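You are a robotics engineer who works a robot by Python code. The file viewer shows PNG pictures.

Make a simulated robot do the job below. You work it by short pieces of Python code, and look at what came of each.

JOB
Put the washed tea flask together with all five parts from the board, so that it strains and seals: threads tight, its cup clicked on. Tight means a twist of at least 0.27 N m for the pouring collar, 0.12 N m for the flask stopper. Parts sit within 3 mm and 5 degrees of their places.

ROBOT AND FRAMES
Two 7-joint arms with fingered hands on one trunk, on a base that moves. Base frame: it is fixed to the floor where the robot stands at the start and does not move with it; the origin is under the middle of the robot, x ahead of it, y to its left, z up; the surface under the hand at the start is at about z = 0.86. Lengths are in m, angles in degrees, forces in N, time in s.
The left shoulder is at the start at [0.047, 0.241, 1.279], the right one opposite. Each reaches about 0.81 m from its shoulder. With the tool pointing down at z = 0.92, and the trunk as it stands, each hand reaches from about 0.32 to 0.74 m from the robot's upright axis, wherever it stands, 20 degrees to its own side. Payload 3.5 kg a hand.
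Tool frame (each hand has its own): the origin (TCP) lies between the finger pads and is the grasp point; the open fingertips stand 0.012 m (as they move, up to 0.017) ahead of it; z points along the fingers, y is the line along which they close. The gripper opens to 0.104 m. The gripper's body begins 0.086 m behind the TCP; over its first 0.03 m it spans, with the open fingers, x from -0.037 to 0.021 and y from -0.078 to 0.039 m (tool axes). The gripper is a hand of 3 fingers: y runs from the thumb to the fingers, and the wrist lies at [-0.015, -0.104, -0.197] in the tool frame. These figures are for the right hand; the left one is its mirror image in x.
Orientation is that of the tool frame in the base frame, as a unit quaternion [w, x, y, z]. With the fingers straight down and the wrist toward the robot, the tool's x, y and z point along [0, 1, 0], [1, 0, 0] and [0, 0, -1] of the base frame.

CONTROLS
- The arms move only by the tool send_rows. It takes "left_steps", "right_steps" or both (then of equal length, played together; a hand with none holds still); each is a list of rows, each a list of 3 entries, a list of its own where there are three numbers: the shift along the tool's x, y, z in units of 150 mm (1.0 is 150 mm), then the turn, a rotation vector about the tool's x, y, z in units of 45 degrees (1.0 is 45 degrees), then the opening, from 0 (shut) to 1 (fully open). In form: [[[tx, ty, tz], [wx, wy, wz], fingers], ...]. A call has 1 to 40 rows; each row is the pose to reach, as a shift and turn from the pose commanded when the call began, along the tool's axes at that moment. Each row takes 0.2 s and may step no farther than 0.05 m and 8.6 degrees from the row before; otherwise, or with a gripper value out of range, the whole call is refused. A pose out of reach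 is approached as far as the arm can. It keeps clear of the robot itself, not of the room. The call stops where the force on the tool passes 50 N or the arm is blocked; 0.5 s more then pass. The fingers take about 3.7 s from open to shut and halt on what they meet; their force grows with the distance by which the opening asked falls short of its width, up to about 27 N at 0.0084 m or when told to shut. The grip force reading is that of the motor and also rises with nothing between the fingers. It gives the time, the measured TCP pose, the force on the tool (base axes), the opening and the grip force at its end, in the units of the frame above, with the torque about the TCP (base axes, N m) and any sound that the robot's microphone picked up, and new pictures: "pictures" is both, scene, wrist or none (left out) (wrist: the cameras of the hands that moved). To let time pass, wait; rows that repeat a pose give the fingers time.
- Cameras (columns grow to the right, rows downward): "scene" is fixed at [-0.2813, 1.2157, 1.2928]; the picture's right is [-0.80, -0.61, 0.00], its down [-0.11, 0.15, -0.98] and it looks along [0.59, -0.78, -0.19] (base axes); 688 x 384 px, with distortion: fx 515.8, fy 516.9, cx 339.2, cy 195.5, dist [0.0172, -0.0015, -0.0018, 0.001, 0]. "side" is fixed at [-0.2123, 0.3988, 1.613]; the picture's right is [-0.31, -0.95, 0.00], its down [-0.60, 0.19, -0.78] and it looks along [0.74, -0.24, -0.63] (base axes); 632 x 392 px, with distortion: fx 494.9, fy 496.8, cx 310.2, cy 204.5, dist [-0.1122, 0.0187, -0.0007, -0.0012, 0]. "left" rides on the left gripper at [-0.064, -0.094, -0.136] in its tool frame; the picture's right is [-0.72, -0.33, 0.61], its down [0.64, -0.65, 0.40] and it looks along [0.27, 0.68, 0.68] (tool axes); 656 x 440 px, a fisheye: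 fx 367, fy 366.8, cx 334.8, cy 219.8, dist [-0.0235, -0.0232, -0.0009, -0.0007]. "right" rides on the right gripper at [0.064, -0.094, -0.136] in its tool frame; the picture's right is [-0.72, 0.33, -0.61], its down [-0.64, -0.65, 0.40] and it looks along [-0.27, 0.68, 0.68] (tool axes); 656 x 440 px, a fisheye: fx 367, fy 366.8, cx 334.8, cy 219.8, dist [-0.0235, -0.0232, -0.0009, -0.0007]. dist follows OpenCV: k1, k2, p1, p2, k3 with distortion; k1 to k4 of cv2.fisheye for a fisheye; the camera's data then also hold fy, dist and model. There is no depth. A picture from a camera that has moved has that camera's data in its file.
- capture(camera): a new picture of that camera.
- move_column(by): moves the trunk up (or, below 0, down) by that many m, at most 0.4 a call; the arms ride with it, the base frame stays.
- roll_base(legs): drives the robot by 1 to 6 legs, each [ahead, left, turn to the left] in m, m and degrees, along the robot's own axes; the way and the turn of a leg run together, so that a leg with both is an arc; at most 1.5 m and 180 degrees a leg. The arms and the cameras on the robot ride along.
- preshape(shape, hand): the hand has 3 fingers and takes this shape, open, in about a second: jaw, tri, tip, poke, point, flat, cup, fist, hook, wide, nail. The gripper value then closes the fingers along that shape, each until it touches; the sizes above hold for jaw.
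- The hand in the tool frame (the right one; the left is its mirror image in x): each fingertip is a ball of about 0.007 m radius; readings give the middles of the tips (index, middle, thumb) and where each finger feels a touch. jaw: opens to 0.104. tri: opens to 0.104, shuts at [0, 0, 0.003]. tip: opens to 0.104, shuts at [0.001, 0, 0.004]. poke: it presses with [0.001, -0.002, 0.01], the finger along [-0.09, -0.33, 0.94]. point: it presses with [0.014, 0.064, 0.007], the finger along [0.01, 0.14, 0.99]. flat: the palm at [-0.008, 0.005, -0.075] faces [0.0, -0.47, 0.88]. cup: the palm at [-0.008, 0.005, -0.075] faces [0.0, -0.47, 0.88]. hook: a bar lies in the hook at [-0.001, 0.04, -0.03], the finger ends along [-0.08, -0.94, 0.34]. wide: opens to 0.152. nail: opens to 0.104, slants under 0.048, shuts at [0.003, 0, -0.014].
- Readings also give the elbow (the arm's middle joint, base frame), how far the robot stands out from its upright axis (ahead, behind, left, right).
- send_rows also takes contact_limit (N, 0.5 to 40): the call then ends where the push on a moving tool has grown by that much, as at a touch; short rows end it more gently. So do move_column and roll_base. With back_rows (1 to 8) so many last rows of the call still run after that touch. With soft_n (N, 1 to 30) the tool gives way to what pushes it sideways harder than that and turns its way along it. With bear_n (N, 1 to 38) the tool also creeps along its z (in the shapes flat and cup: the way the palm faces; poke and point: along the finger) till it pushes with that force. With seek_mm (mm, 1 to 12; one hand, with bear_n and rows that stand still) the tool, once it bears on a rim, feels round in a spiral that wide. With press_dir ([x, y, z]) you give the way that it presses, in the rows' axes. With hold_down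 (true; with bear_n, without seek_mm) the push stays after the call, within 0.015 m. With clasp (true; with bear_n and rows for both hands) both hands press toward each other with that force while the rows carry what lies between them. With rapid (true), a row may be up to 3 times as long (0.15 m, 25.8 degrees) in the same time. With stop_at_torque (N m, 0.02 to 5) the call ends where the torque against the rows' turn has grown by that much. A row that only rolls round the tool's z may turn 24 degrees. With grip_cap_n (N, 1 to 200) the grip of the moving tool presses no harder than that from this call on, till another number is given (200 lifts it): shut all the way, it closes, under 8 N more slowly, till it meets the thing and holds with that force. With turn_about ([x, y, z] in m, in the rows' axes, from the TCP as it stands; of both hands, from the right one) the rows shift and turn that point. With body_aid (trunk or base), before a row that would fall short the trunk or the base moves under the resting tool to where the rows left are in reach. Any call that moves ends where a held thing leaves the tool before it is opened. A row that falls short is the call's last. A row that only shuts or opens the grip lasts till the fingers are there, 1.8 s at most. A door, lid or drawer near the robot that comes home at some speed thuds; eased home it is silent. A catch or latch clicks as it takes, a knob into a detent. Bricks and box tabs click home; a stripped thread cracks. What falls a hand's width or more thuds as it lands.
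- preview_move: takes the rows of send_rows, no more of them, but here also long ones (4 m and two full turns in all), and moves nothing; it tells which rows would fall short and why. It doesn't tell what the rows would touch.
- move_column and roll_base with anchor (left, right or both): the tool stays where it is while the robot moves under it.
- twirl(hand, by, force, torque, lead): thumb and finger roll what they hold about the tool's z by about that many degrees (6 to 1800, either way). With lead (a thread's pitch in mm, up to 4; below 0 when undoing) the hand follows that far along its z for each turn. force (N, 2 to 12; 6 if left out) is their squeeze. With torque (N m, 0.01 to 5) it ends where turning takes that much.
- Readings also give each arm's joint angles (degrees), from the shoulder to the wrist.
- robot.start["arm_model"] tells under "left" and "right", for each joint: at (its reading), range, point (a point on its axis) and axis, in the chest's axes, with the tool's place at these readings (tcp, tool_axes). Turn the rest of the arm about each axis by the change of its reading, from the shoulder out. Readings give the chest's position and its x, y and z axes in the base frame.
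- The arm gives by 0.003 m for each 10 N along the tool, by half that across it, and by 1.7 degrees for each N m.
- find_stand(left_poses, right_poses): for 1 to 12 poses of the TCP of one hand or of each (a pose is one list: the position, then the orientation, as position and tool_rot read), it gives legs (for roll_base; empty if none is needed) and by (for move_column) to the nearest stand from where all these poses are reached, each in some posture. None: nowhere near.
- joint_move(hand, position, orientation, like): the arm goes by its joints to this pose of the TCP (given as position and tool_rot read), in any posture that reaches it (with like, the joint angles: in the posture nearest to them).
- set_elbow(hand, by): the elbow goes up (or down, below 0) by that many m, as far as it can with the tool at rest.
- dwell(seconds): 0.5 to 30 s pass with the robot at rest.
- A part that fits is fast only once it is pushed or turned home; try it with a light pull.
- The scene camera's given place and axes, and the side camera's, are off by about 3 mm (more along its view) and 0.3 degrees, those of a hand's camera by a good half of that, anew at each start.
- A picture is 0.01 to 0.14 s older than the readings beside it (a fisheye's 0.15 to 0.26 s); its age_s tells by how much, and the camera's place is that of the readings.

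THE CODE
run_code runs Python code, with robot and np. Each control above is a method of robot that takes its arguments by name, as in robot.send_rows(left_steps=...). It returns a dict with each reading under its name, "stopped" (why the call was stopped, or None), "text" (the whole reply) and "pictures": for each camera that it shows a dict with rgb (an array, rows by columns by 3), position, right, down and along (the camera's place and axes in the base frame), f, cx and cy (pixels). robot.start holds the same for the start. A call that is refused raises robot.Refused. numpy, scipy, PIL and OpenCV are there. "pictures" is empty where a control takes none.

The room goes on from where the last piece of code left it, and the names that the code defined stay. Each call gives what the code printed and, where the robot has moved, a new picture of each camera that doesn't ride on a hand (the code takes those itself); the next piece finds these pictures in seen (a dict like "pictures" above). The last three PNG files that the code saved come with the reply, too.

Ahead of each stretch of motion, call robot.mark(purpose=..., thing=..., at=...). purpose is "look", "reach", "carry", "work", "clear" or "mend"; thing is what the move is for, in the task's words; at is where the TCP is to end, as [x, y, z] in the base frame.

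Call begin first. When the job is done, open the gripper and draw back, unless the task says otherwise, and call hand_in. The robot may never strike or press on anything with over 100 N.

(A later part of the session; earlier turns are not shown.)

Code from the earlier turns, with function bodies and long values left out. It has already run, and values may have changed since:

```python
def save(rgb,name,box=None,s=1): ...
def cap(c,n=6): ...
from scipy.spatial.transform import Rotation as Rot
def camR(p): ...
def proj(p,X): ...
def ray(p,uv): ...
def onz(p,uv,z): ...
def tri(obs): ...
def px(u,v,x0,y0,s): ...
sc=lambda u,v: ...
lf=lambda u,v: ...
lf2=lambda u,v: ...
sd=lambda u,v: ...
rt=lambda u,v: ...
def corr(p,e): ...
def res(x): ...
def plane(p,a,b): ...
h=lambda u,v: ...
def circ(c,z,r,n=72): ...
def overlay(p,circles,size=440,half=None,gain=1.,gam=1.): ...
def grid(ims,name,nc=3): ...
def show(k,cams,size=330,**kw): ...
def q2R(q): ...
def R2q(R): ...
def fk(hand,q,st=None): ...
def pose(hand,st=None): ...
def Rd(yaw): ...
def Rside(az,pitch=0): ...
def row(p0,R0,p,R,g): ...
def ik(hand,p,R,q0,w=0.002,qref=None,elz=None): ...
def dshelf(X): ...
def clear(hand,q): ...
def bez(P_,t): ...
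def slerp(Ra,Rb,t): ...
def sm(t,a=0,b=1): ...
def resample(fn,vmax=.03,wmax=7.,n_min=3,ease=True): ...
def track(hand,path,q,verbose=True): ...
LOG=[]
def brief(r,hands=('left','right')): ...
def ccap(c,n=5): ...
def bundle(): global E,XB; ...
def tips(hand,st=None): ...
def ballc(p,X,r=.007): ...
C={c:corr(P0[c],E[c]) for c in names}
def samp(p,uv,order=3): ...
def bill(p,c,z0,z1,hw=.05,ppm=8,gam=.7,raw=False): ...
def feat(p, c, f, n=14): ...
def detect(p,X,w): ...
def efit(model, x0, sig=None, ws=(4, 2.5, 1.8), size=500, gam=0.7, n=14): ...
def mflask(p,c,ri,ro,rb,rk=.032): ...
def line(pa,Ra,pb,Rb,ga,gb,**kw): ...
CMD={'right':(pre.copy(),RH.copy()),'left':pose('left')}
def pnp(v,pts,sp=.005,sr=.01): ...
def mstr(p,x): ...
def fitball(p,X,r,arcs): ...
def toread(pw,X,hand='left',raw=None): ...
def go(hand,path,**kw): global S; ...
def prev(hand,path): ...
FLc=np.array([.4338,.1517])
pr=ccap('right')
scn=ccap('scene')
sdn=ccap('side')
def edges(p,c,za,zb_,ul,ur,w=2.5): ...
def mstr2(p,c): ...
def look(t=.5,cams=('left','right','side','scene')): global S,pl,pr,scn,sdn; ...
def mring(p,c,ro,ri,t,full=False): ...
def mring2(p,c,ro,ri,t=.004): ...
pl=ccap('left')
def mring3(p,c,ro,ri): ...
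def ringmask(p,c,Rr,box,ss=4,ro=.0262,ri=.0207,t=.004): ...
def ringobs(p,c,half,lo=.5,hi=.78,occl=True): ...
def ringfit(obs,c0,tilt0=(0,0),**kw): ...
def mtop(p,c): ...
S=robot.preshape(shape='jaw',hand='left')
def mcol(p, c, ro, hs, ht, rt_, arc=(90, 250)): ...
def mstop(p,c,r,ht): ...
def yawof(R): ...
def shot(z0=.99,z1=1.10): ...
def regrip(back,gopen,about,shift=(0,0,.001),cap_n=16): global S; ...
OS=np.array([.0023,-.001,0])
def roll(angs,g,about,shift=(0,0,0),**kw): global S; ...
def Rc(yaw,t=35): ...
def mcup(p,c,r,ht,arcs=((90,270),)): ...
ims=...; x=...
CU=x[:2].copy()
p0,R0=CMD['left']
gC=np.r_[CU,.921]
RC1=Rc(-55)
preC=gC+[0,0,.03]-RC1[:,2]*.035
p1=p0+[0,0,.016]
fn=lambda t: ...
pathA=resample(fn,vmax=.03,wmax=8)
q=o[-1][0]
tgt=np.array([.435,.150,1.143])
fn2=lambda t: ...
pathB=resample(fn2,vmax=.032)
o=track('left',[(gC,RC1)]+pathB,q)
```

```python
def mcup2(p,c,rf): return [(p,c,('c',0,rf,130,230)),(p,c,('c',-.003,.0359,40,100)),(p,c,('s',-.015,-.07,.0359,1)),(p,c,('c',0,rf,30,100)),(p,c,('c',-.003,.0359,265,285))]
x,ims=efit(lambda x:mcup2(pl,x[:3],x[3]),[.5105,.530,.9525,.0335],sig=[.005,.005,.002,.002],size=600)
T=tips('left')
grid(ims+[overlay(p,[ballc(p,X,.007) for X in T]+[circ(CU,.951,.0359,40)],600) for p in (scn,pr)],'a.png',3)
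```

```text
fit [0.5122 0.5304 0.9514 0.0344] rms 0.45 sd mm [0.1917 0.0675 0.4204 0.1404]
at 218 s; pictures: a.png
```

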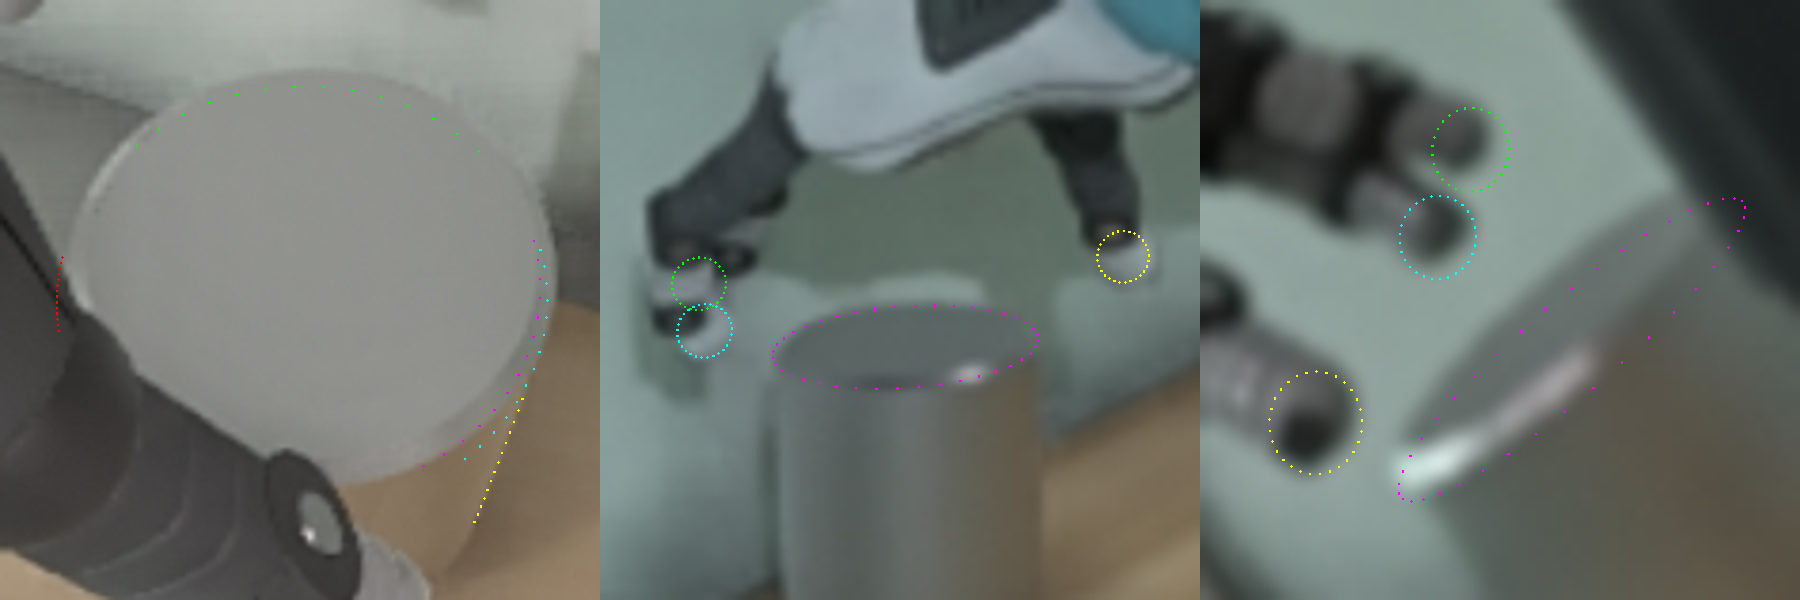

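```python
def mcup2(p,c,r): return [(p,c,('c',-.002,r-.0004,110,250)),(p,c,('c',-.003,r,15,100)),(p,c,('s',-.015,-.07,r,1)),(p,c,('c',-.003,r,255,285))]
x,ims=efit(lambda x:mcup2(pl,x[:3],x[3]),[.512,.529,.9525,.036],sig=[.005,.005,.001,.001],size=600,ws=(5,4,2.5,1.8))
grid(ims,'a.png',1); xcup=x
```

```text
fit [0.5158 0.5311 0.9525 0.0359] rms 0.34 sd mm [0.5143 0.2798 0.9773 0.2027]
at 218 s; pictures: a.png
```

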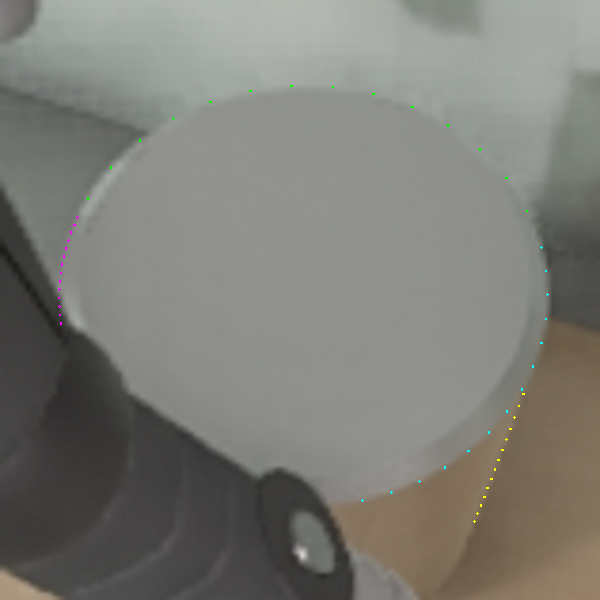

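```python
CMD['left']=pose('left'); p0,R0=CMD['left']; gC=np.array([.5142,.5326,.922])
robot.mark(purpose='reach',thing='flask cup',at=gC.tolist())
r=go('left',resample(lambda t:(bez([p0,gC+[-.004,.003,.025],gC],t),slerp(R0,RC1,t),.95-.11*t),vmax=.016))
look(.5); save(pl['rgb'],'a.png',(200,150,480,430),4)
x,ims=efit(lambda x:[(pl,[x[0],x[1],.9525],f) for f in (('c',-.002,.0355,110,200),('c',-.003,.0359,30,100),('s',-.015,-.07,.0359,1))],[.515,.532],size=600,ws=(7,4,2.5,1.8)); grid(ims,'b.png',1)
print(tips('left'))
```

```text
time: 219.7
left_position: [0.5148, 0.5331, 0.9214]
left_tool_rot: [0.285, 0.285, 0.911, -0.092]
left_force: [0.1, 0.1, 0.8]
left_ft_torque: [0.02, -0.01, 0.01]
left_finger_gap: 0.0858
left_finger_force: 0.0
left_shape: jaw
left_fingertips: [[-0.0064, 0.0502, 0.0035], [0.0111, 0.0513, 0.0039], [-0.0004, -0.0514, 0.0027]]
left_joint angles: [48.4, 78.0, -75.4, 86.4, 24.7, -24.0, 123.0]
left_elbow: [0.1128, 0.5286, 1.2223]
right_force: [0.8, -1.1, 0.2]
right_ft_torque: [-0.06, 0.0, 0.02]
left joints allow a turn about the tool's z of: [20.0, -110.0]
chest position: [0.0257, 0.0001, 1.2833]
err mm [ 0.6  0.5 -0.6] deg [-0.15  0.3   0.16]
left [0.5148, 0.5331, 0.9216] [0.29, 0.23, -0.05] [0.01, 0.01, 0.01] cmd [0.5142 0.5326 0.922 ] | right [0.4339, 0.1485, 0.9408] [0.39, -1.2, -0.16] [-0.03, 0.04, 0.0]
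fit [0.5147 0.5315] rms 0.34 sd mm [0.0678 0.045 ]
[[0.5495 0.5701 0.9222]
 [0.5385 0.5791 0.9119]
 [0.4869 0.4899 0.9198]]
at 220 s; pictures: scene, side, a.png, b.png
```

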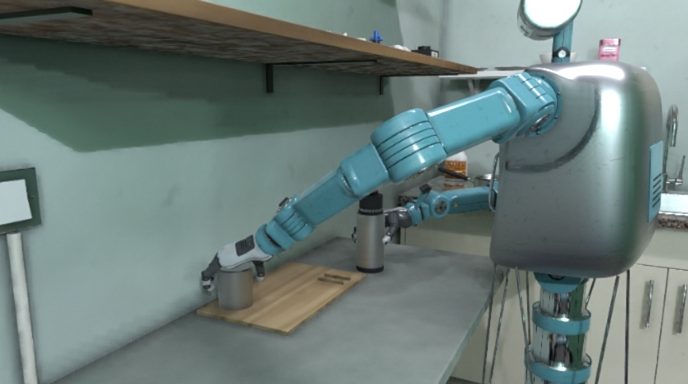

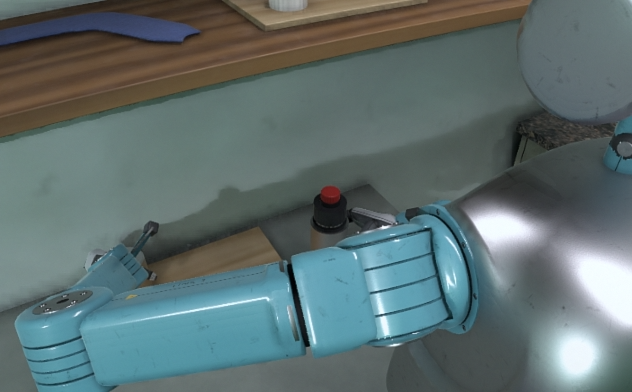

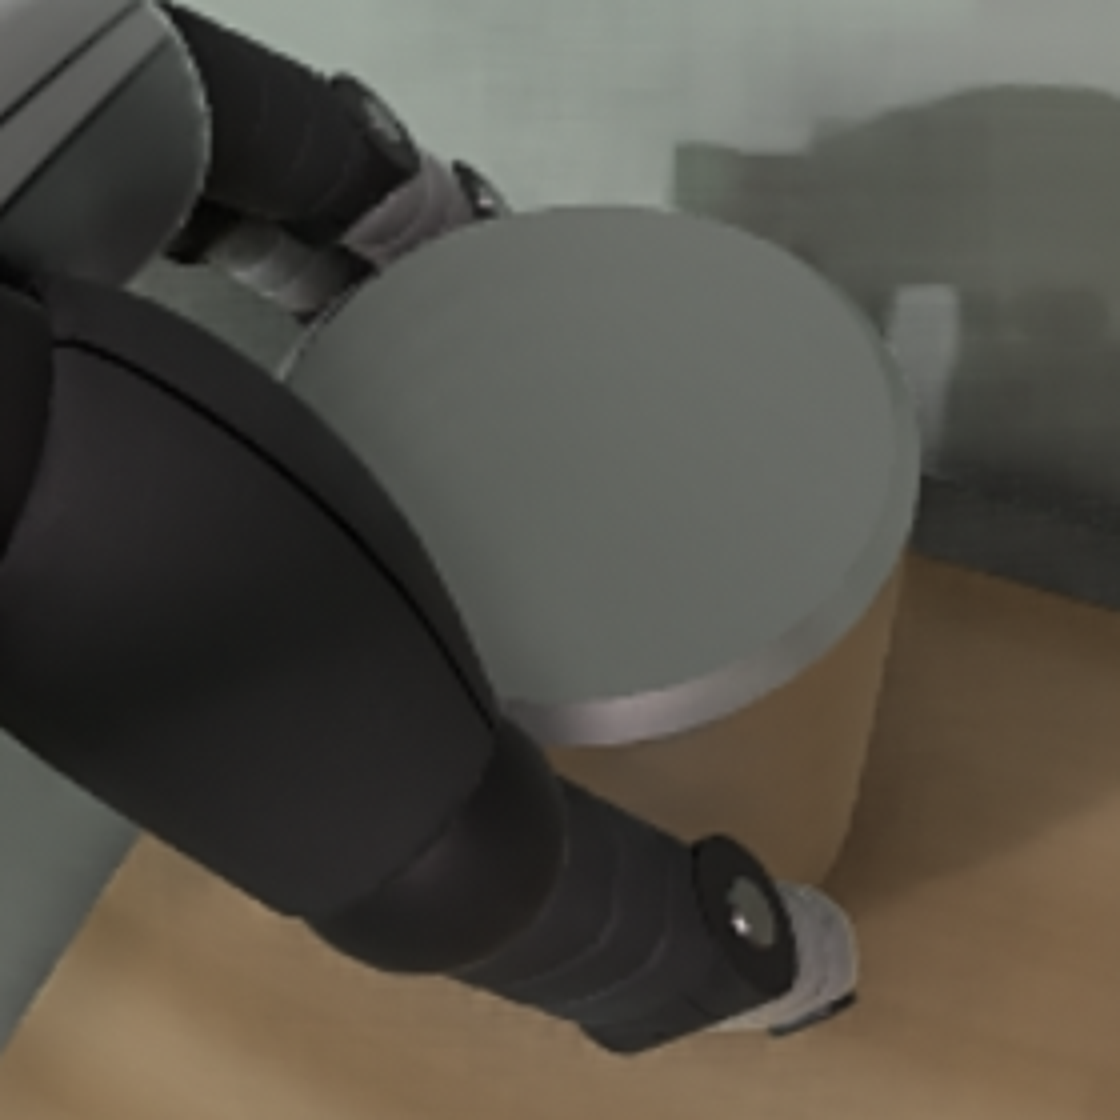

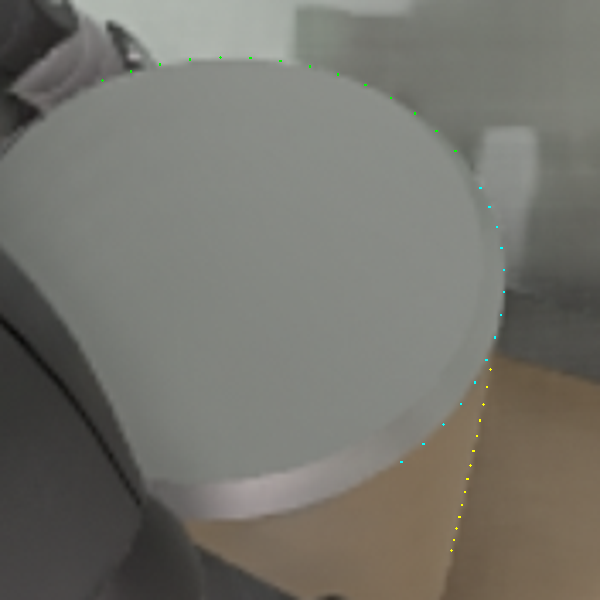

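```python
p0,R0=CMD['left']; a=p0+[-.0004,-.0005,0]
r=go('left',[(a,R0,.78),(a,R0,0)],grip_cap_n=200)
look(0); cupimg=pl
x,ims=efit(lambda x:[(pl,[x[0],x[1],.9525],f) for f in (('c',-.002,.0355,110,200),('c',-.003,.0359,30,100),('s',-.015,-.07,.0359,1))],[.515,.532],size=600,ws=(7,4,2.5,1.8)); grid(ims,'b.png',1)
p,R=pose('left'); OCU=R.T@(np.r_[x,.870]-p); print(OCU); Rgrab=R
bill(scn,CU,.84,1.0,hw=.06,ppm=5).save('a.png')
```

```text
time: 222.2
left_position: [0.5145, 0.5322, 0.9228]
left_tool_rot: [0.285, 0.287, 0.91, -0.092]
left_force: [-0.2, -0.4, 0.3]
left_ft_torque: [0.03, 0.03, -0.01]
left_finger_gap: 0.064
left_finger_force: 27.3
left_shape: jaw
left_fingertips: [[-0.0061, 0.0382, 0.0041], [0.0111, 0.0383, 0.0043], [-0.0005, -0.041, 0.0025]]
left_touch: [[-0.0051, 0.0339, 0.004], [0.0105, 0.0342, 0.0042], [0.0003, -0.037, 0.0042]]
left_joint angles: [48.2, 78.1, -75.3, 86.6, 24.5, -24.1, 123.2]
left_elbow: [0.1128, 0.5286, 1.2223]
right_force: [-0.4, -0.5, 0.3]
right_ft_torque: [-0.03, -0.04, 0.01]
left joints allow a turn about the tool's z of: [20.0, -110.0]
chest position: [0.0257, -0.0, 1.2833]
err mm [0.7 0.1 0.8] deg [-0.09  0.25 -0.08]
left [0.5145, 0.5322, 0.9228] None [0.03, 0.03, -0.01] cmd [0.5138 0.5321 0.922 ] | right [0.4339, 0.1485, 0.9408] None [-0.03, -0.04, 0.01]
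fit [0.5146 0.5304] rms 0.4 sd mm [0.0834 0.0449]
[ 0.0293 -0.0012  0.0439]
at 222 s; pictures: scene, side, b.png, a.png
```

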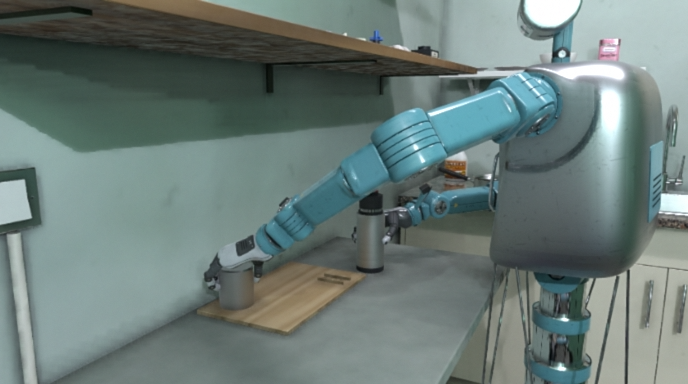

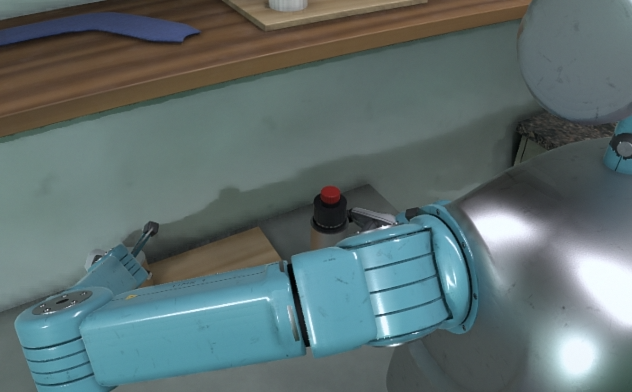

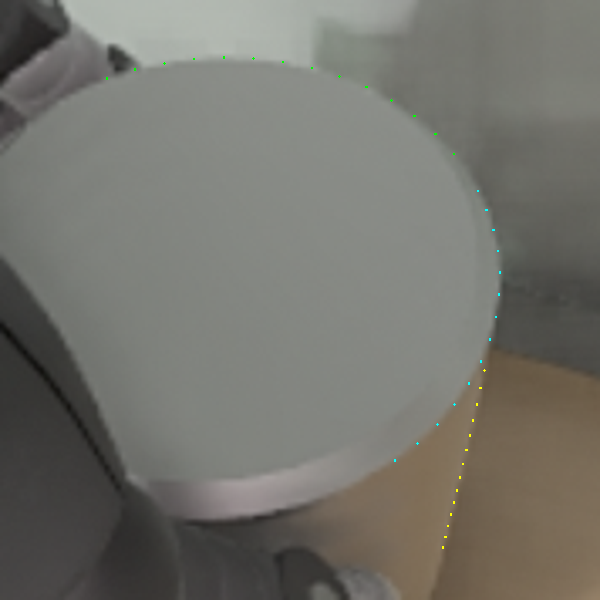

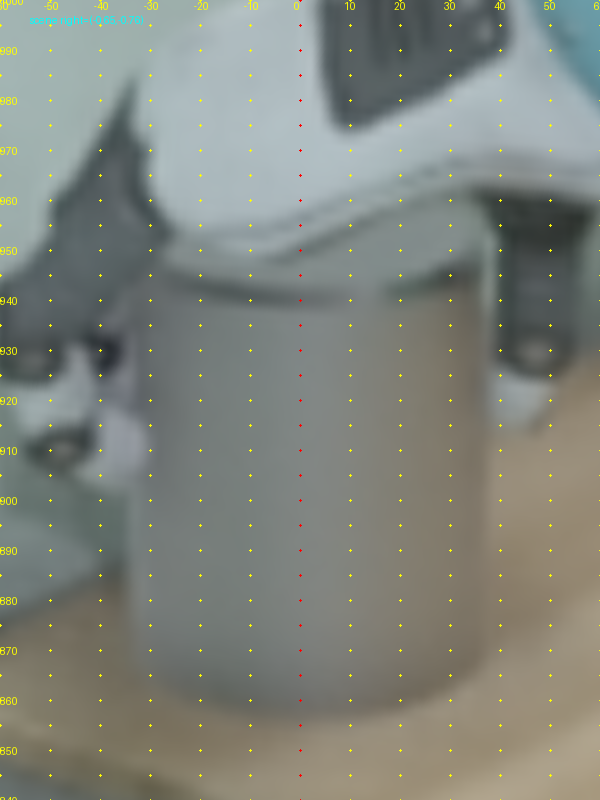

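```python
p0,R0=CMD['left']; R2=Rc(5); tgt=np.array([.4352,.1492,1.094])-R2@OCU
fn2=lambda t:(bez([p0,p0+[-.01,0,.12],tgt+[0,.26,.008],tgt+[0,.09,.004],tgt],t),Rc(-55+60*sm(t,.1,1)),0)
pathB=resample(fn2,vmax=.032); print([a[0].round(3).tolist() for a in pathB[-8:]])
robot.mark(purpose='carry',thing='flask cup',at=tgt.tolist())
r=go('left',pathB)
look(.5); grid([bill(p,FLc,1.0,1.19,hw=.05,ppm=4) for p in (pl,pr,sdn,scn)],'b.png',4)
```

```text
[[0.447, 0.331, 1.132], [0.443, 0.3, 1.139], [0.44, 0.269, 1.144], [0.438, 0.237, 1.147], [0.437, 0.205, 1.148], [0.437, 0.178, 1.148], [0.437, 0.159, 1.147], [0.437, 0.15, 1.147]]
time: 226.3
left_position: [0.4372, 0.1532, 1.1485]
left_tool_rot: [0.205, 0.701, 0.646, -0.221]
left_force: [-0.3, 0.1, 0.0]
left_ft_torque: [0.0, 0.0, -0.02]
left_finger_gap: 0.0619
left_finger_force: 27.1
left_shape: jaw
left_fingertips: [[-0.0061, 0.0382, 0.0041], [0.0111, 0.0383, 0.0043], [0.0015, -0.0416, 0.0032]]
left_touch: [[-0.0046, 0.0341, 0.0039], [0.0103, 0.0336, 0.0051], [0.0011, -0.037, 0.0039]]
left_joint angles: [69.7, 66.3, -57.3, 129.4, 72.5, -57.1, 70.5]
left_elbow: [0.183, 0.5073, 1.2344]
right_force: [-0.4, 0.3, 0.2]
right_ft_torque: [-0.05, 0.04, -0.09]
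left joints allow a turn about the tool's z of: [210.0, -120.0]
chest position: [0.0256, 0.0001, 1.2828]
err mm [0.6992 2.9152 1.6979] deg [-0.1  -0.1   0.36]
left [0.4371, 0.1531, 1.1484] [-0.01, 0.24, -0.64] [-0.03, 0.01, 0.0] cmd [0.4365 0.1503 1.1468] | right [0.4338, 0.1485, 0.9408] [-0.57, 0.04, 0.36] [-0.04, 0.05, -0.04]
at 227 s; pictures: scene, side, b.png
```

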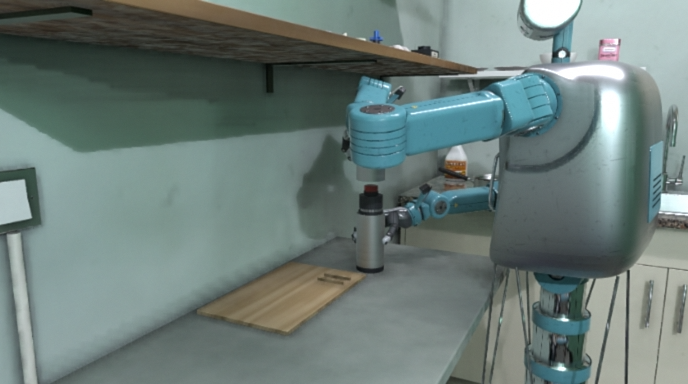

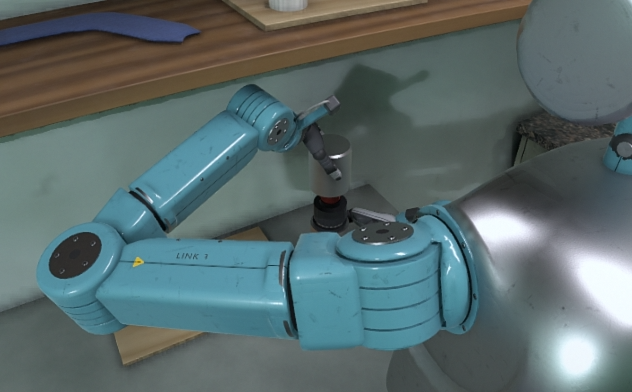

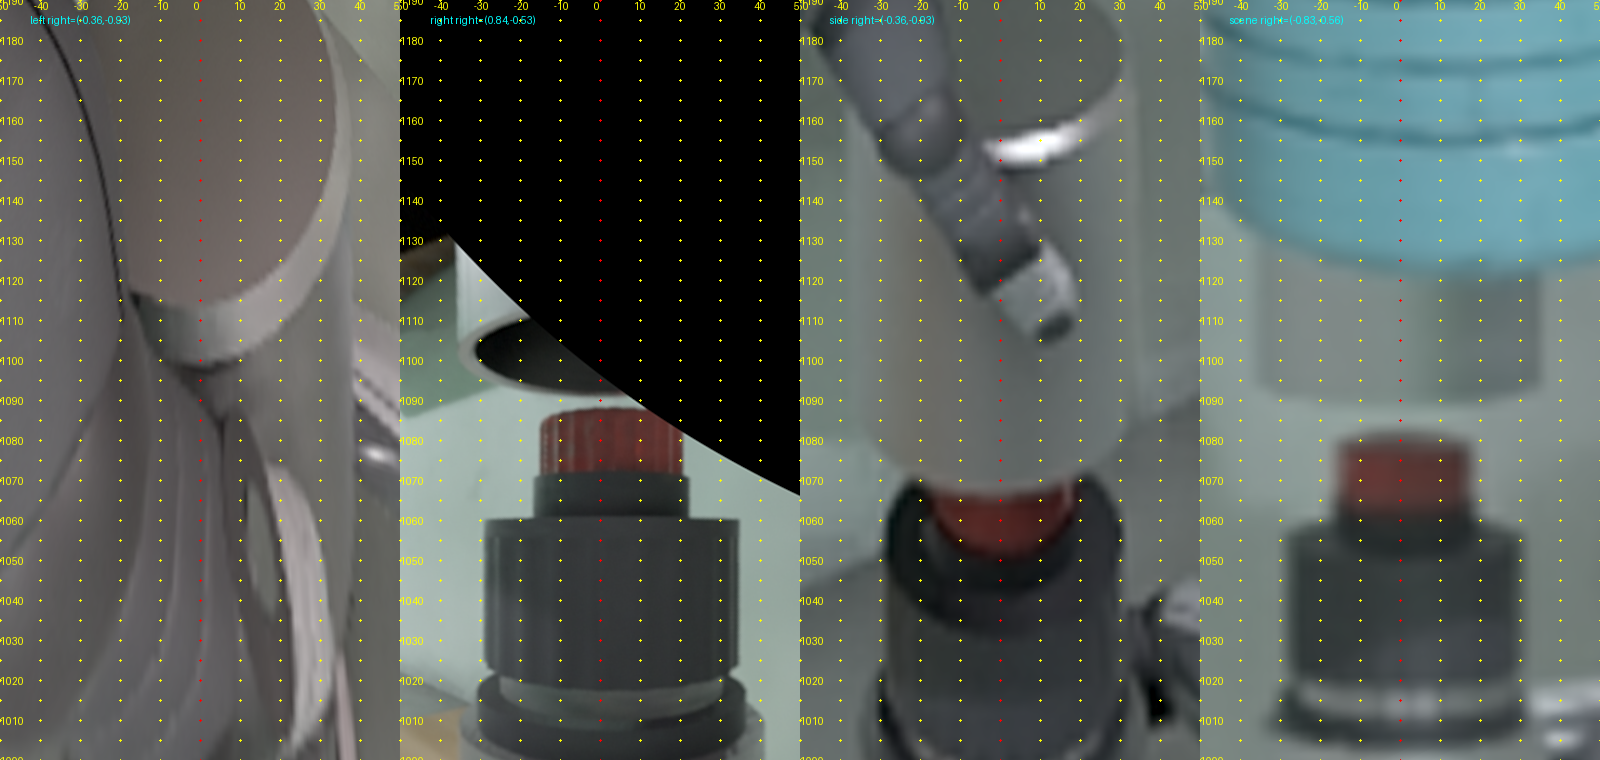

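```python
CMD['left']=pose('left'); p0,R0=CMD['left']; a=p0+[-.0002,-.0016,0]
path=[(a-[0,0,z],R0,0) for z in list(np.arange(.004,.077,.005))+[.077]]
robot.mark(purpose='carry',thing='flask cup',at=path[-1][0].tolist())
r=go('left',path,contact_limit=4)
look(.5); grid([bill(p,FLc,.97,1.12,hw=.05,ppm=5) for p in (pr,sdn,scn)],'b.png',3)
edges(pr,FLc,.96,.98,-36,41); edges(pr,FLc,1.0,1.008,-36,41); edges(pr,FLc,1.032,1.04,-35,40); edges(pr,FLc,1.06,1.07,-35,40)
edges(scn,FLc,.96,.99,-35,37); edges(scn,FLc,1.03,1.05,-35,37); edges(scn,FLc,1.06,1.08,-35,37)
```

```text
time: 230.4
left_position: [0.4366, 0.1495, 1.071]
left_tool_rot: [0.206, 0.701, 0.645, -0.222]
left_force: [-0.1, -1.3, -1.1]
left_ft_torque: [0.03, -0.02, -0.02]
left_finger_gap: 0.0619
left_finger_force: 27.1
left_shape: jaw
left_fingertips: [[-0.0067, 0.0366, 0.0043], [0.0111, 0.0383, 0.0043], [-0.0001, -0.0405, 0.0033]]
left_touch: [[-0.0047, 0.0343, 0.0047], [0.0097, 0.0342, 0.0056], [-0.0005, -0.0371, 0.003]]
left_joint angles: [58.6, 66.0, -61.7, 128.4, 59.6, -47.8, 71.5]
left_elbow: [0.1739, 0.5063, 1.2079]
right_force: [-0.6, -0.2, 0.0]
right_ft_torque: [-0.06, 0.03, -0.04]
left joints allow a turn about the tool's z of: [20.0, -120.0]
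chest position: [0.0257, 0.0001, 1.2828]
err mm [-0.3 -2.  -0.4] deg [0. 0. 0.]
left [0.4365, 0.1494, 1.0711] [0.05, 0.12, -0.7] [-0.03, -0.02, 0.0] cmd [0.4369 0.1515 1.0714] | right [0.4338, 0.1485, 0.9408] [-0.13, -0.53, -0.08] [-0.05, 0.05, -0.02]
right z 0.960-0.980 L -35.6 R 41.0 mid 2.70 half 38.30 [ 0.8452 -0.5344]
right z 1.000-1.008 L -34.9 R 41.0 mid 3.05 half 37.95 [ 0.8452 -0.5344]
right z 1.032-1.040 L -35.0 R 42.1 mid 3.55 half 38.55 [ 0.8452 -0.5344]
right z 1.060-1.070 L -34.7 R 41.9 mid 3.60 half 38.30 [ 0.8452 -0.5344]
scene z 0.960-0.990 L -35.4 R 37.7 mid 1.15 half 36.55 [-0.8297 -0.5583]
scene z 1.030-1.050 L -34.1 R 37.5 mid 1.70 half 35.80 [-0.8297 -0.5583]
scene z 1.060-1.080 L -35.5 R 34.5 mid -0.50 half 35.00 [-0.8297 -0.5583]
at 231 s; pictures: scene, side, b.png
```

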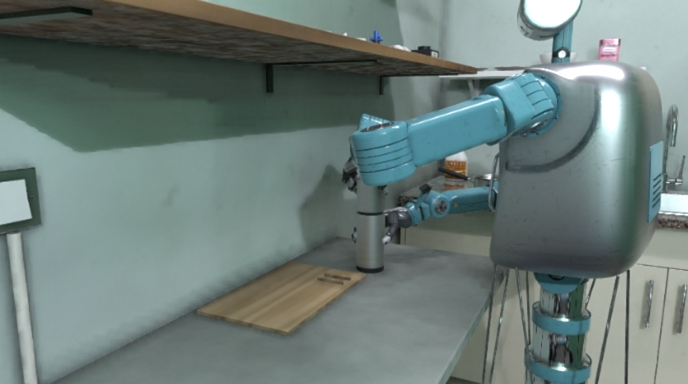

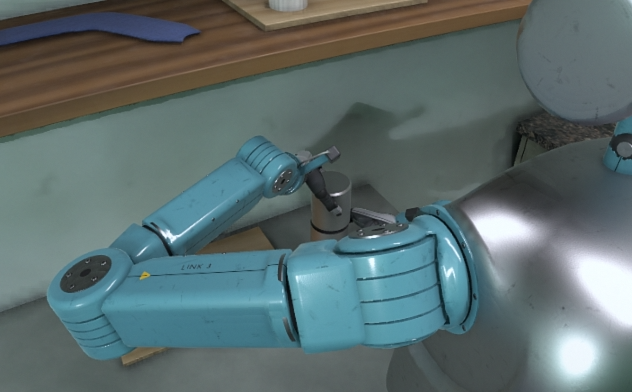

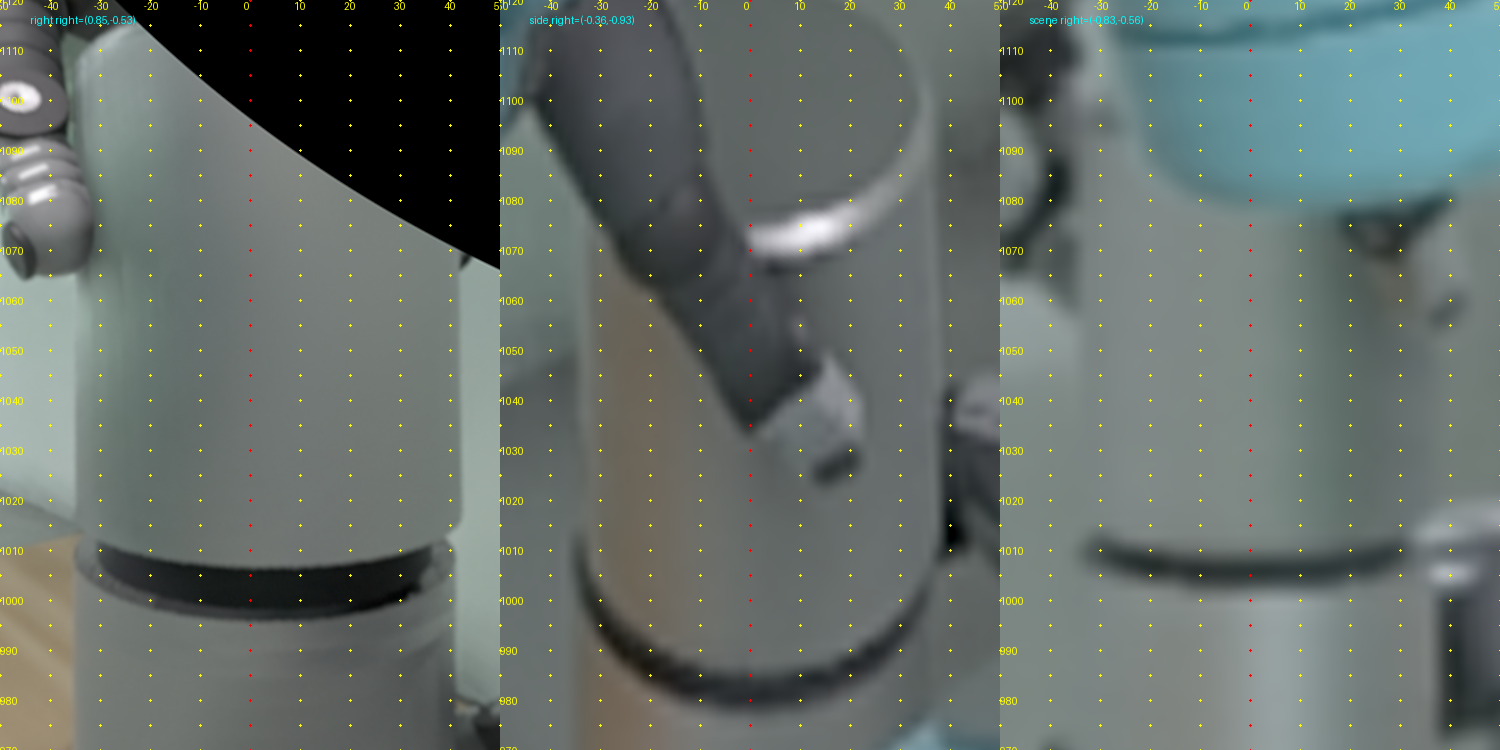

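```python
CMD['left']=pose('left'); p0,R0=CMD['left']; a=p0+[0,.0009,0]
robot.mark(purpose='work',thing='flask cup',at=(a-[0,0,.008]).tolist())
r=go('left',[(a-[0,0,z],R0,0) for z in np.arange(.001,.0155,.0012)],contact_limit=20)
look(0); grid([bill(p,FLc,.97,1.12,hw=.05,ppm=5) for p in (pr,sdn,scn)],'b.png',3)
```

```text
time: 234.0
left_position: [0.4373, 0.1499, 1.0611]
left_tool_rot: [0.208, 0.702, 0.644, -0.221]
left_force: [0.3, 1.9, 11.8]
left_ft_torque: [-0.01, 0.04, 0.04]
left_finger_gap: 0.0592
left_finger_force: 27.2
left_shape: jaw
left_fingertips: [[-0.0067, 0.0366, 0.0043], [0.0108, 0.0369, 0.0036], [-0.0002, -0.0414, 0.0037]]
left_touch: [[-0.006, 0.0327, 0.0039], [0.0098, 0.0331, 0.0043], [-0.0014, -0.0371, 0.0026]]
left_joint angles: [57.0, 66.0, -62.0, 127.9, 58.0, -46.1, 71.4]
left_elbow: [0.1732, 0.5048, 1.2032]
right_force: [1.5, -0.6, 0.6]
right_ft_torque: [0.0, -0.01, -0.01]
left joints allow a turn about the tool's z of: [20.0, -120.0]
chest position: [0.0267, -0.0003, 1.2825]
heard: snap
err mm [ 0.8 -0.4  5.4] deg [-0.09 -0.28 -0.08]
left [0.4373, 0.1499, 1.0611] None [-0.01, 0.04, 0.04] cmd [0.4365 0.1503 1.0557] | right [0.434, 0.1488, 0.9416] None [0.0, -0.01, -0.01]
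at 234 s; pictures: scene, side, b.png
```

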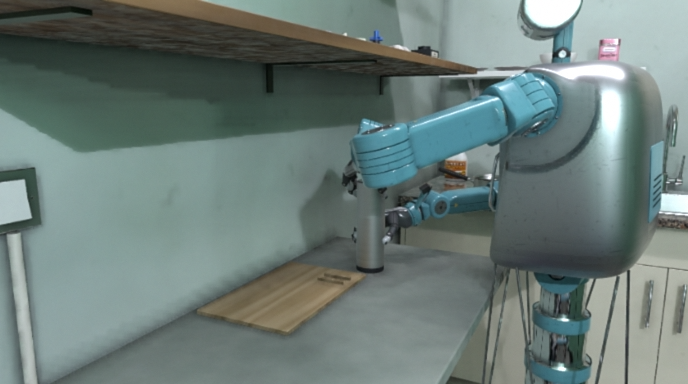

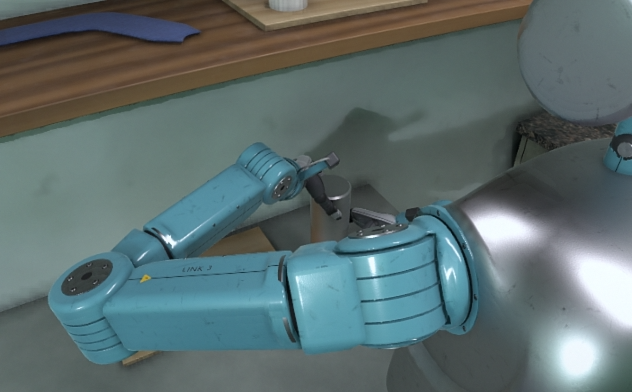

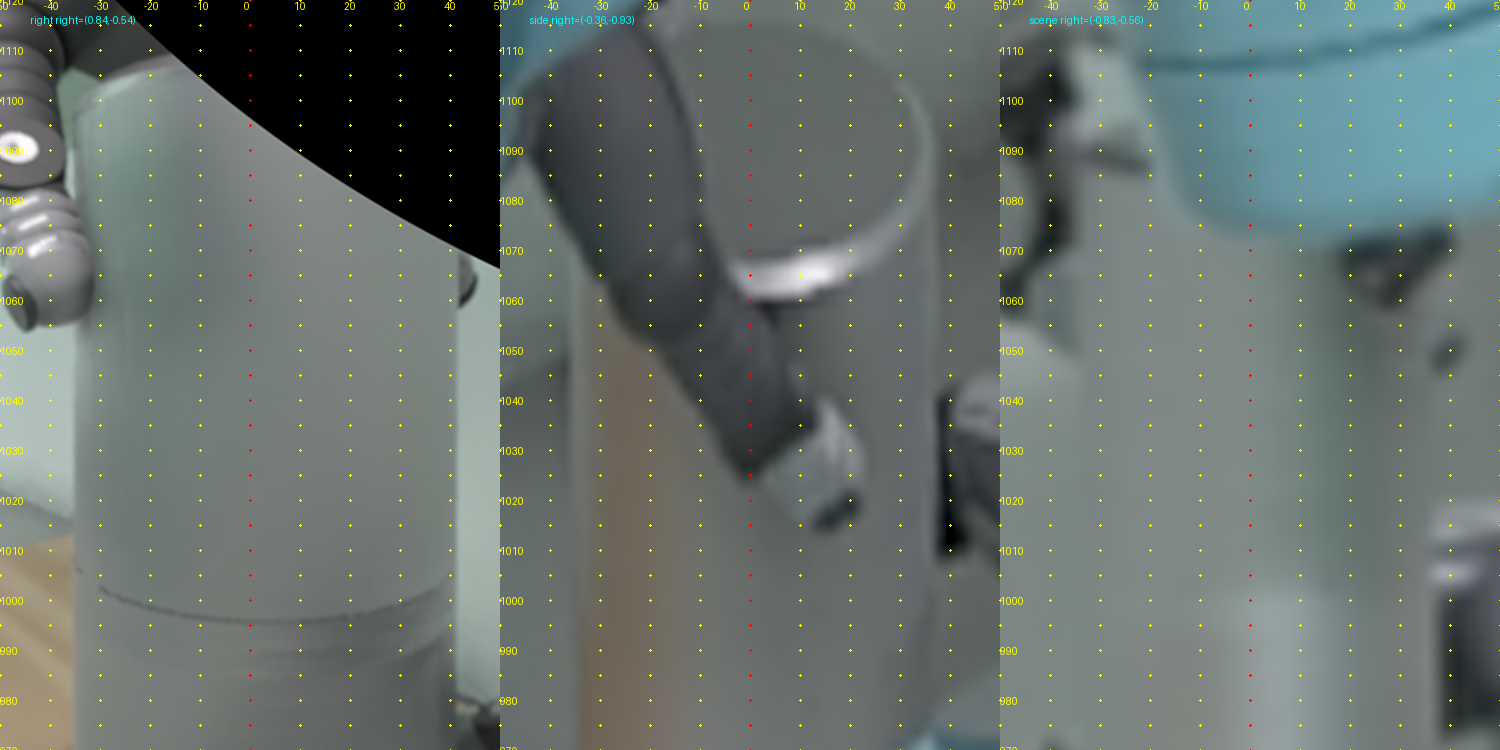

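```python
p0,R0=CMD['left']
robot.mark(purpose='work',thing='flask cup',at=(p0+[0,0,.008]).tolist())
r=go('left',[(p0+[0,0,z],R0,0) for z in (.002,.0045,.0065,.008,.008,.008,.008)])
look(0); grid([bill(p,FLc,.97,1.12,hw=.05,ppm=5) for p in (pr,scn)],'b.png',2)
```

```text
time: 235.5
left_position: [0.436, 0.1514, 1.062]
left_tool_rot: [0.204, 0.701, 0.647, -0.221]
left_force: [0.9, -0.9, -1.2]
left_mean force: [0.7, -1.26, -1.08]
left_ft_torque: [0.0, 0.0, 0.1]
left_finger_gap: 0.0592
left_finger_force: 26.6
left_shape: jaw
left_fingertips: [[-0.0067, 0.0366, 0.0043], [0.0113, 0.0382, 0.004], [-0.0004, -0.0417, 0.0034]]
left_touch: [[-0.0052, 0.0331, 0.0033], [0.01, 0.0331, 0.0049], [-0.0004, -0.0365, 0.0037]]
left_joint angles: [57.3, 66.1, -61.8, 128.1, 58.5, -46.9, 71.5]
left_elbow: [0.17, 0.504, 1.2024]
right_force: [-2.1, 1.2, 1.0]
right_ft_torque: [-0.04, -0.03, -0.08]
left joints allow a turn about the tool's z of: [20.0, -120.0]
chest position: [0.0265, 0.0012, 1.2813]
err mm [-0.5  1.1 -1.7] deg [0.29 0.11 0.13]
left [0.436, 0.1514, 1.062] [0.7, -1.26, -1.08] [0.0, 0.0, 0.1] cmd [0.4365 0.1503 1.0637] | right [0.434, 0.1493, 0.9417] [-1.44, 1.21, 0.64] [-0.04, -0.03, -0.08]
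at 236 s; pictures: scene, side, b.png
```

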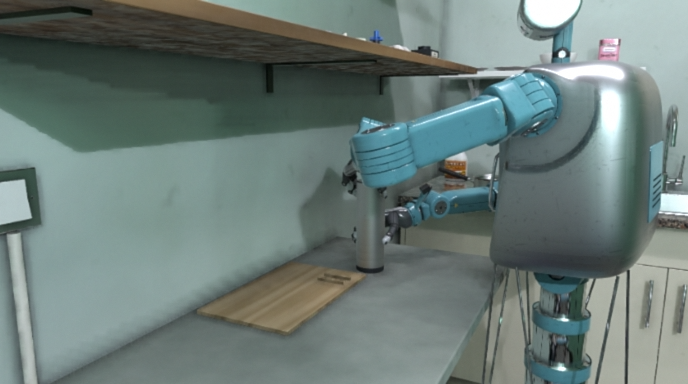

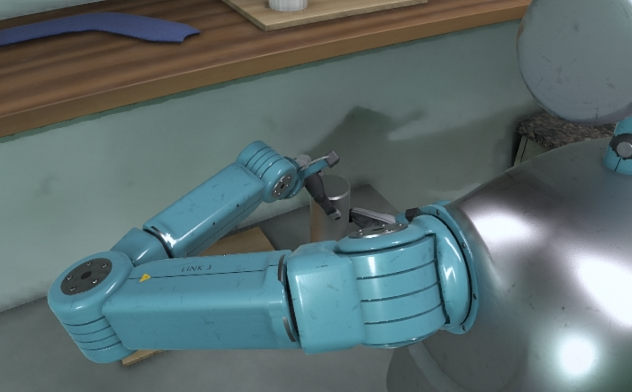

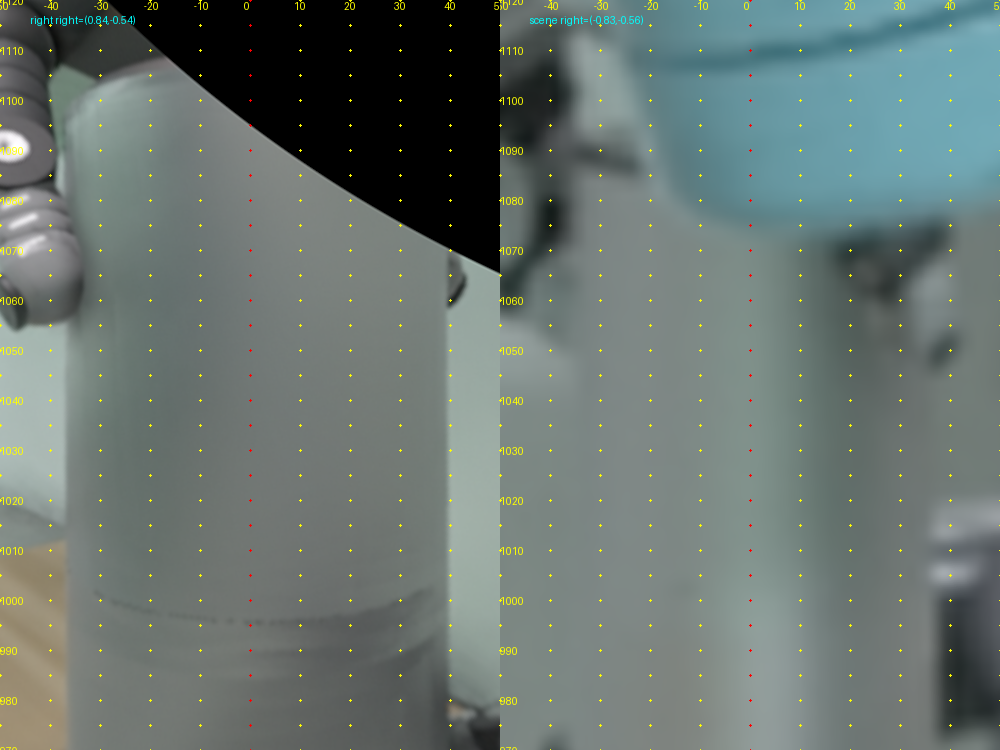

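```python
p0,R0=CMD['left']
r=go('left',[(p0+[0,0,z],R0,0) for z in (.001,.002,.002,.002,.002)])
look(0); grid([bill(p,FLc,.97,1.12,hw=.05,ppm=5) for p in (pr,scn)],'b.png',2)
```

```text
time: 236.6
left_position: [0.4366, 0.1509, 1.0639]
left_tool_rot: [0.204, 0.701, 0.647, -0.221]
left_force: [0.9, -1.5, -4.4]
left_mean force: [1.02, -0.26, -4.76]
left_ft_torque: [-0.02, 0.0, 0.12]
left_finger_gap: 0.0592
left_finger_force: 27.1
left_shape: jaw
left_fingertips: [[-0.0048, 0.0368, 0.0037], [0.0113, 0.0382, 0.004], [0.0018, -0.0412, 0.0025]]
left_touch: [[-0.005, 0.0331, 0.0039], [0.0103, 0.0338, 0.0042], [0.0012, -0.0372, 0.0033]]
left_joint angles: [57.4, 66.0, -61.8, 128.2, 58.5, -47.1, 71.6]
left_elbow: [0.1724, 0.505, 1.2056]
right_force: [-0.9, 0.9, 2.4]
right_ft_torque: [-0.04, -0.11, -0.07]
left joints allow a turn about the tool's z of: [20.0, -120.0]
chest position: [0.0267, 0.0013, 1.2813]
err mm [ 0.1  0.6 -1.8] deg [0.29 0.11 0.13]
left [0.4366, 0.1509, 1.0639] [1.02, -0.26, -4.76] [-0.02, 0.0, 0.12] cmd [0.4365 0.1503 1.0657] | right [0.4349, 0.1487, 0.9419] [-1.06, 0.82, 1.19] [-0.04, -0.11, -0.07]
at 237 s; pictures: scene, side, b.png
```

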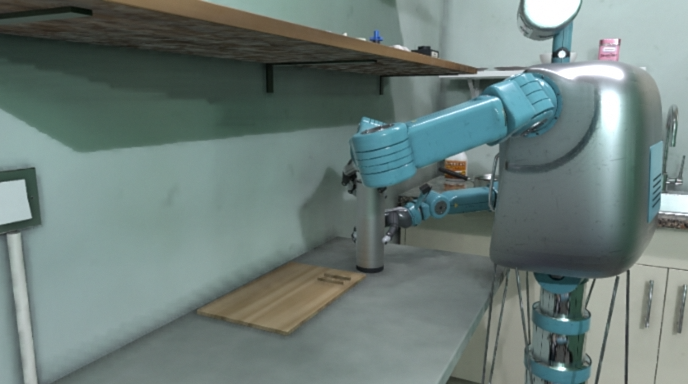

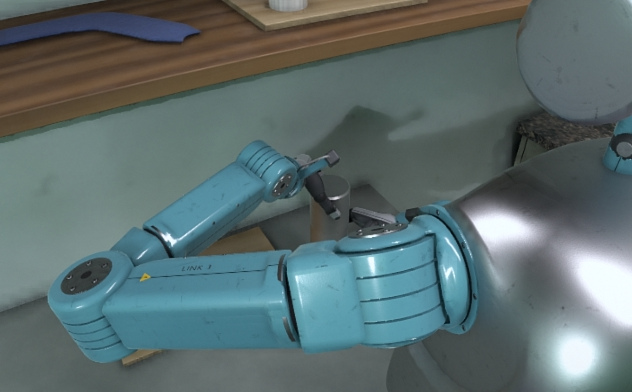

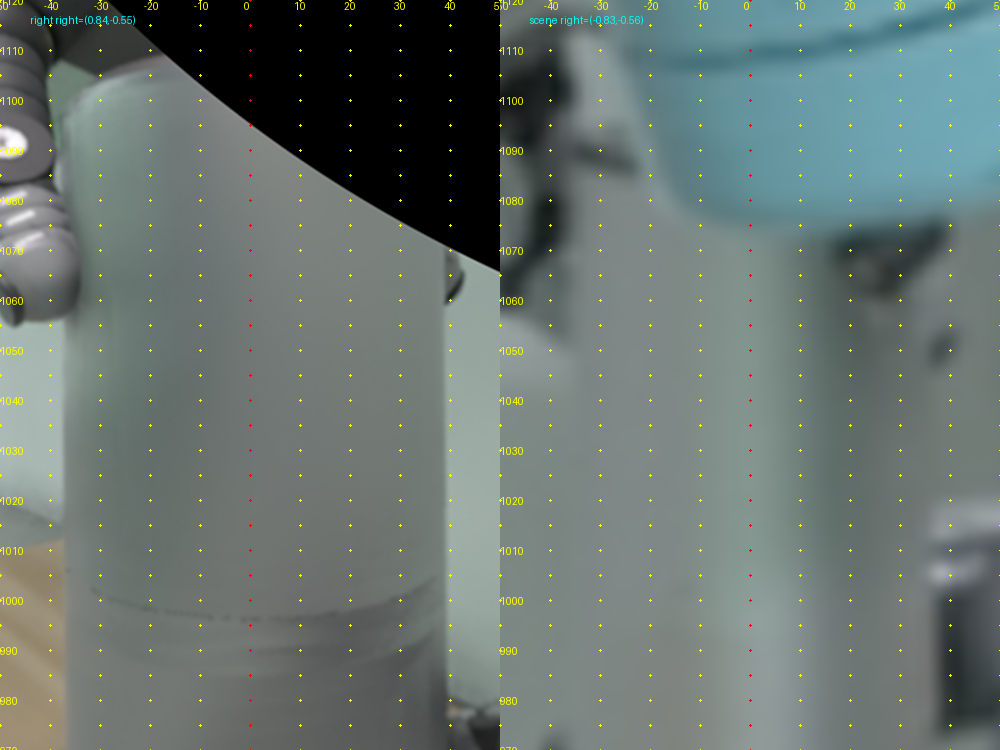

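```python
p0,R0=CMD['left']; a=p0-[0,0,.0035]; end=np.array([.42,.32,1.10]); dx=Rd(5)[:,0]
robot.mark(purpose='clear',thing='flask cup',at=end.tolist())
r=go('left',[(p0-[0,0,.002],R0,0),(a,R0,0),(a,R0,.86)]+resample(lambda t:(bez([a,a+dx*.09+[0,0,.035],end],t),R0,min(1,.86+.4*t)),vmax=.026))
CMD['right']=pose('right'); p0,R0=CMD['right']; end=p0-R0[:,2]*.15
robot.mark(purpose='clear',thing='tea flask',at=end.tolist())
path=[(p0,R0,.9)]+line(p0,R0,end,R0,.92,1,vmax=.024)
prev('right',path)
r=go('right',path)
look(.5)
save(scn['rgb'],'a.png',(185,150,450,345),5)
save(pr['rgb'],'c.png',None,2)
grid([bill(p,FLc,.84,1.13,hw=.05,ppm=3.5) for p in (pr,pl,sdn,scn)],'b.png',4)
print([l for r_ in LOG for l in r_['text'].split('\n') if l.startswith('heard')])
```

```text
time: 240.6
left_position: [0.4195, 0.3194, 1.1014]
left_tool_rot: [0.206, 0.702, 0.644, -0.222]
left_force: [0.2, 0.7, 0.3]
left_ft_torque: [0.0, 0.0, 0.04]
left_finger_gap: 0.0986
left_finger_force: 0.1
left_shape: jaw
left_fingertips: [[-0.0058, 0.0581, 0.0028], [0.0112, 0.0577, 0.0039], [0.0004, -0.0609, 0.0023]]
left_joint angles: [55.1, 92.9, -57.8, 116.9, 110.7, -37.2, 19.9]
left_elbow: [0.0619, 0.5415, 1.2878]
right_force: [0.8, -1.0, 0.0]
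right_ft_torque: [-0.07, -0.03, 0.0]
left joints allow a turn about the tool's z of: [170.0, -160.0]
chest position: [0.0266, 0.0011, 1.2813]
err mm [-0.5 -0.6  1.4] deg [-0.   -0.05 -0.15]
every row is in reach
right fingertips at the last pose, as now bent (base frame): [[0.496, 0.026, 1.007], [0.498, 0.019, 0.992], [0.418, 0.01, 1.002]]
time: 244.1
left_force: [0.0, -0.1, -0.4]
left_ft_torque: [-0.01, -0.01, 0.0]
right_position: [0.4579, 0.0134, 1.0027]
right_tool_rot: [-0.414, 0.54, 0.642, 0.352]
right_force: [-0.2, -0.4, -0.1]
right_ft_torque: [0.0, -0.01, -0.02]
right_finger_gap: 0.1016
right_finger_force: 0.0
right_shape: jaw
right_fingertips: [[0.0064, 0.0581, 0.0029], [-0.0109, 0.058, 0.0042], [0.0001, -0.0587, 0.0016]]
right_joint angles: [51.0, 40.8, -75.3, 104.1, -128.6, 12.3, -101.1]
right_elbow: [0.2302, -0.4178, 1.1188]
right joints allow a turn about the tool's z of: [180.0, -120.0]
chest position: [0.0265, 0.0012, 1.2813]
err mm [ 0.6965 -0.0322 -0.2228] deg [ 0.05 -0.04  0.07]
left [0.4195, 0.3194, 1.1013] [-0.22, 0.31, 0.0] [-0.01, 0.02, 0.02] cmd [0.42 0.32 1.1 ] | right [0.4579, 0.0135, 1.0026] [-0.17, -0.15, 0.06] [0.04, -0.04, -0.04]
['heard: snap']
at 245 s; pictures: scene, side, a.png, c.png, b.png
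```

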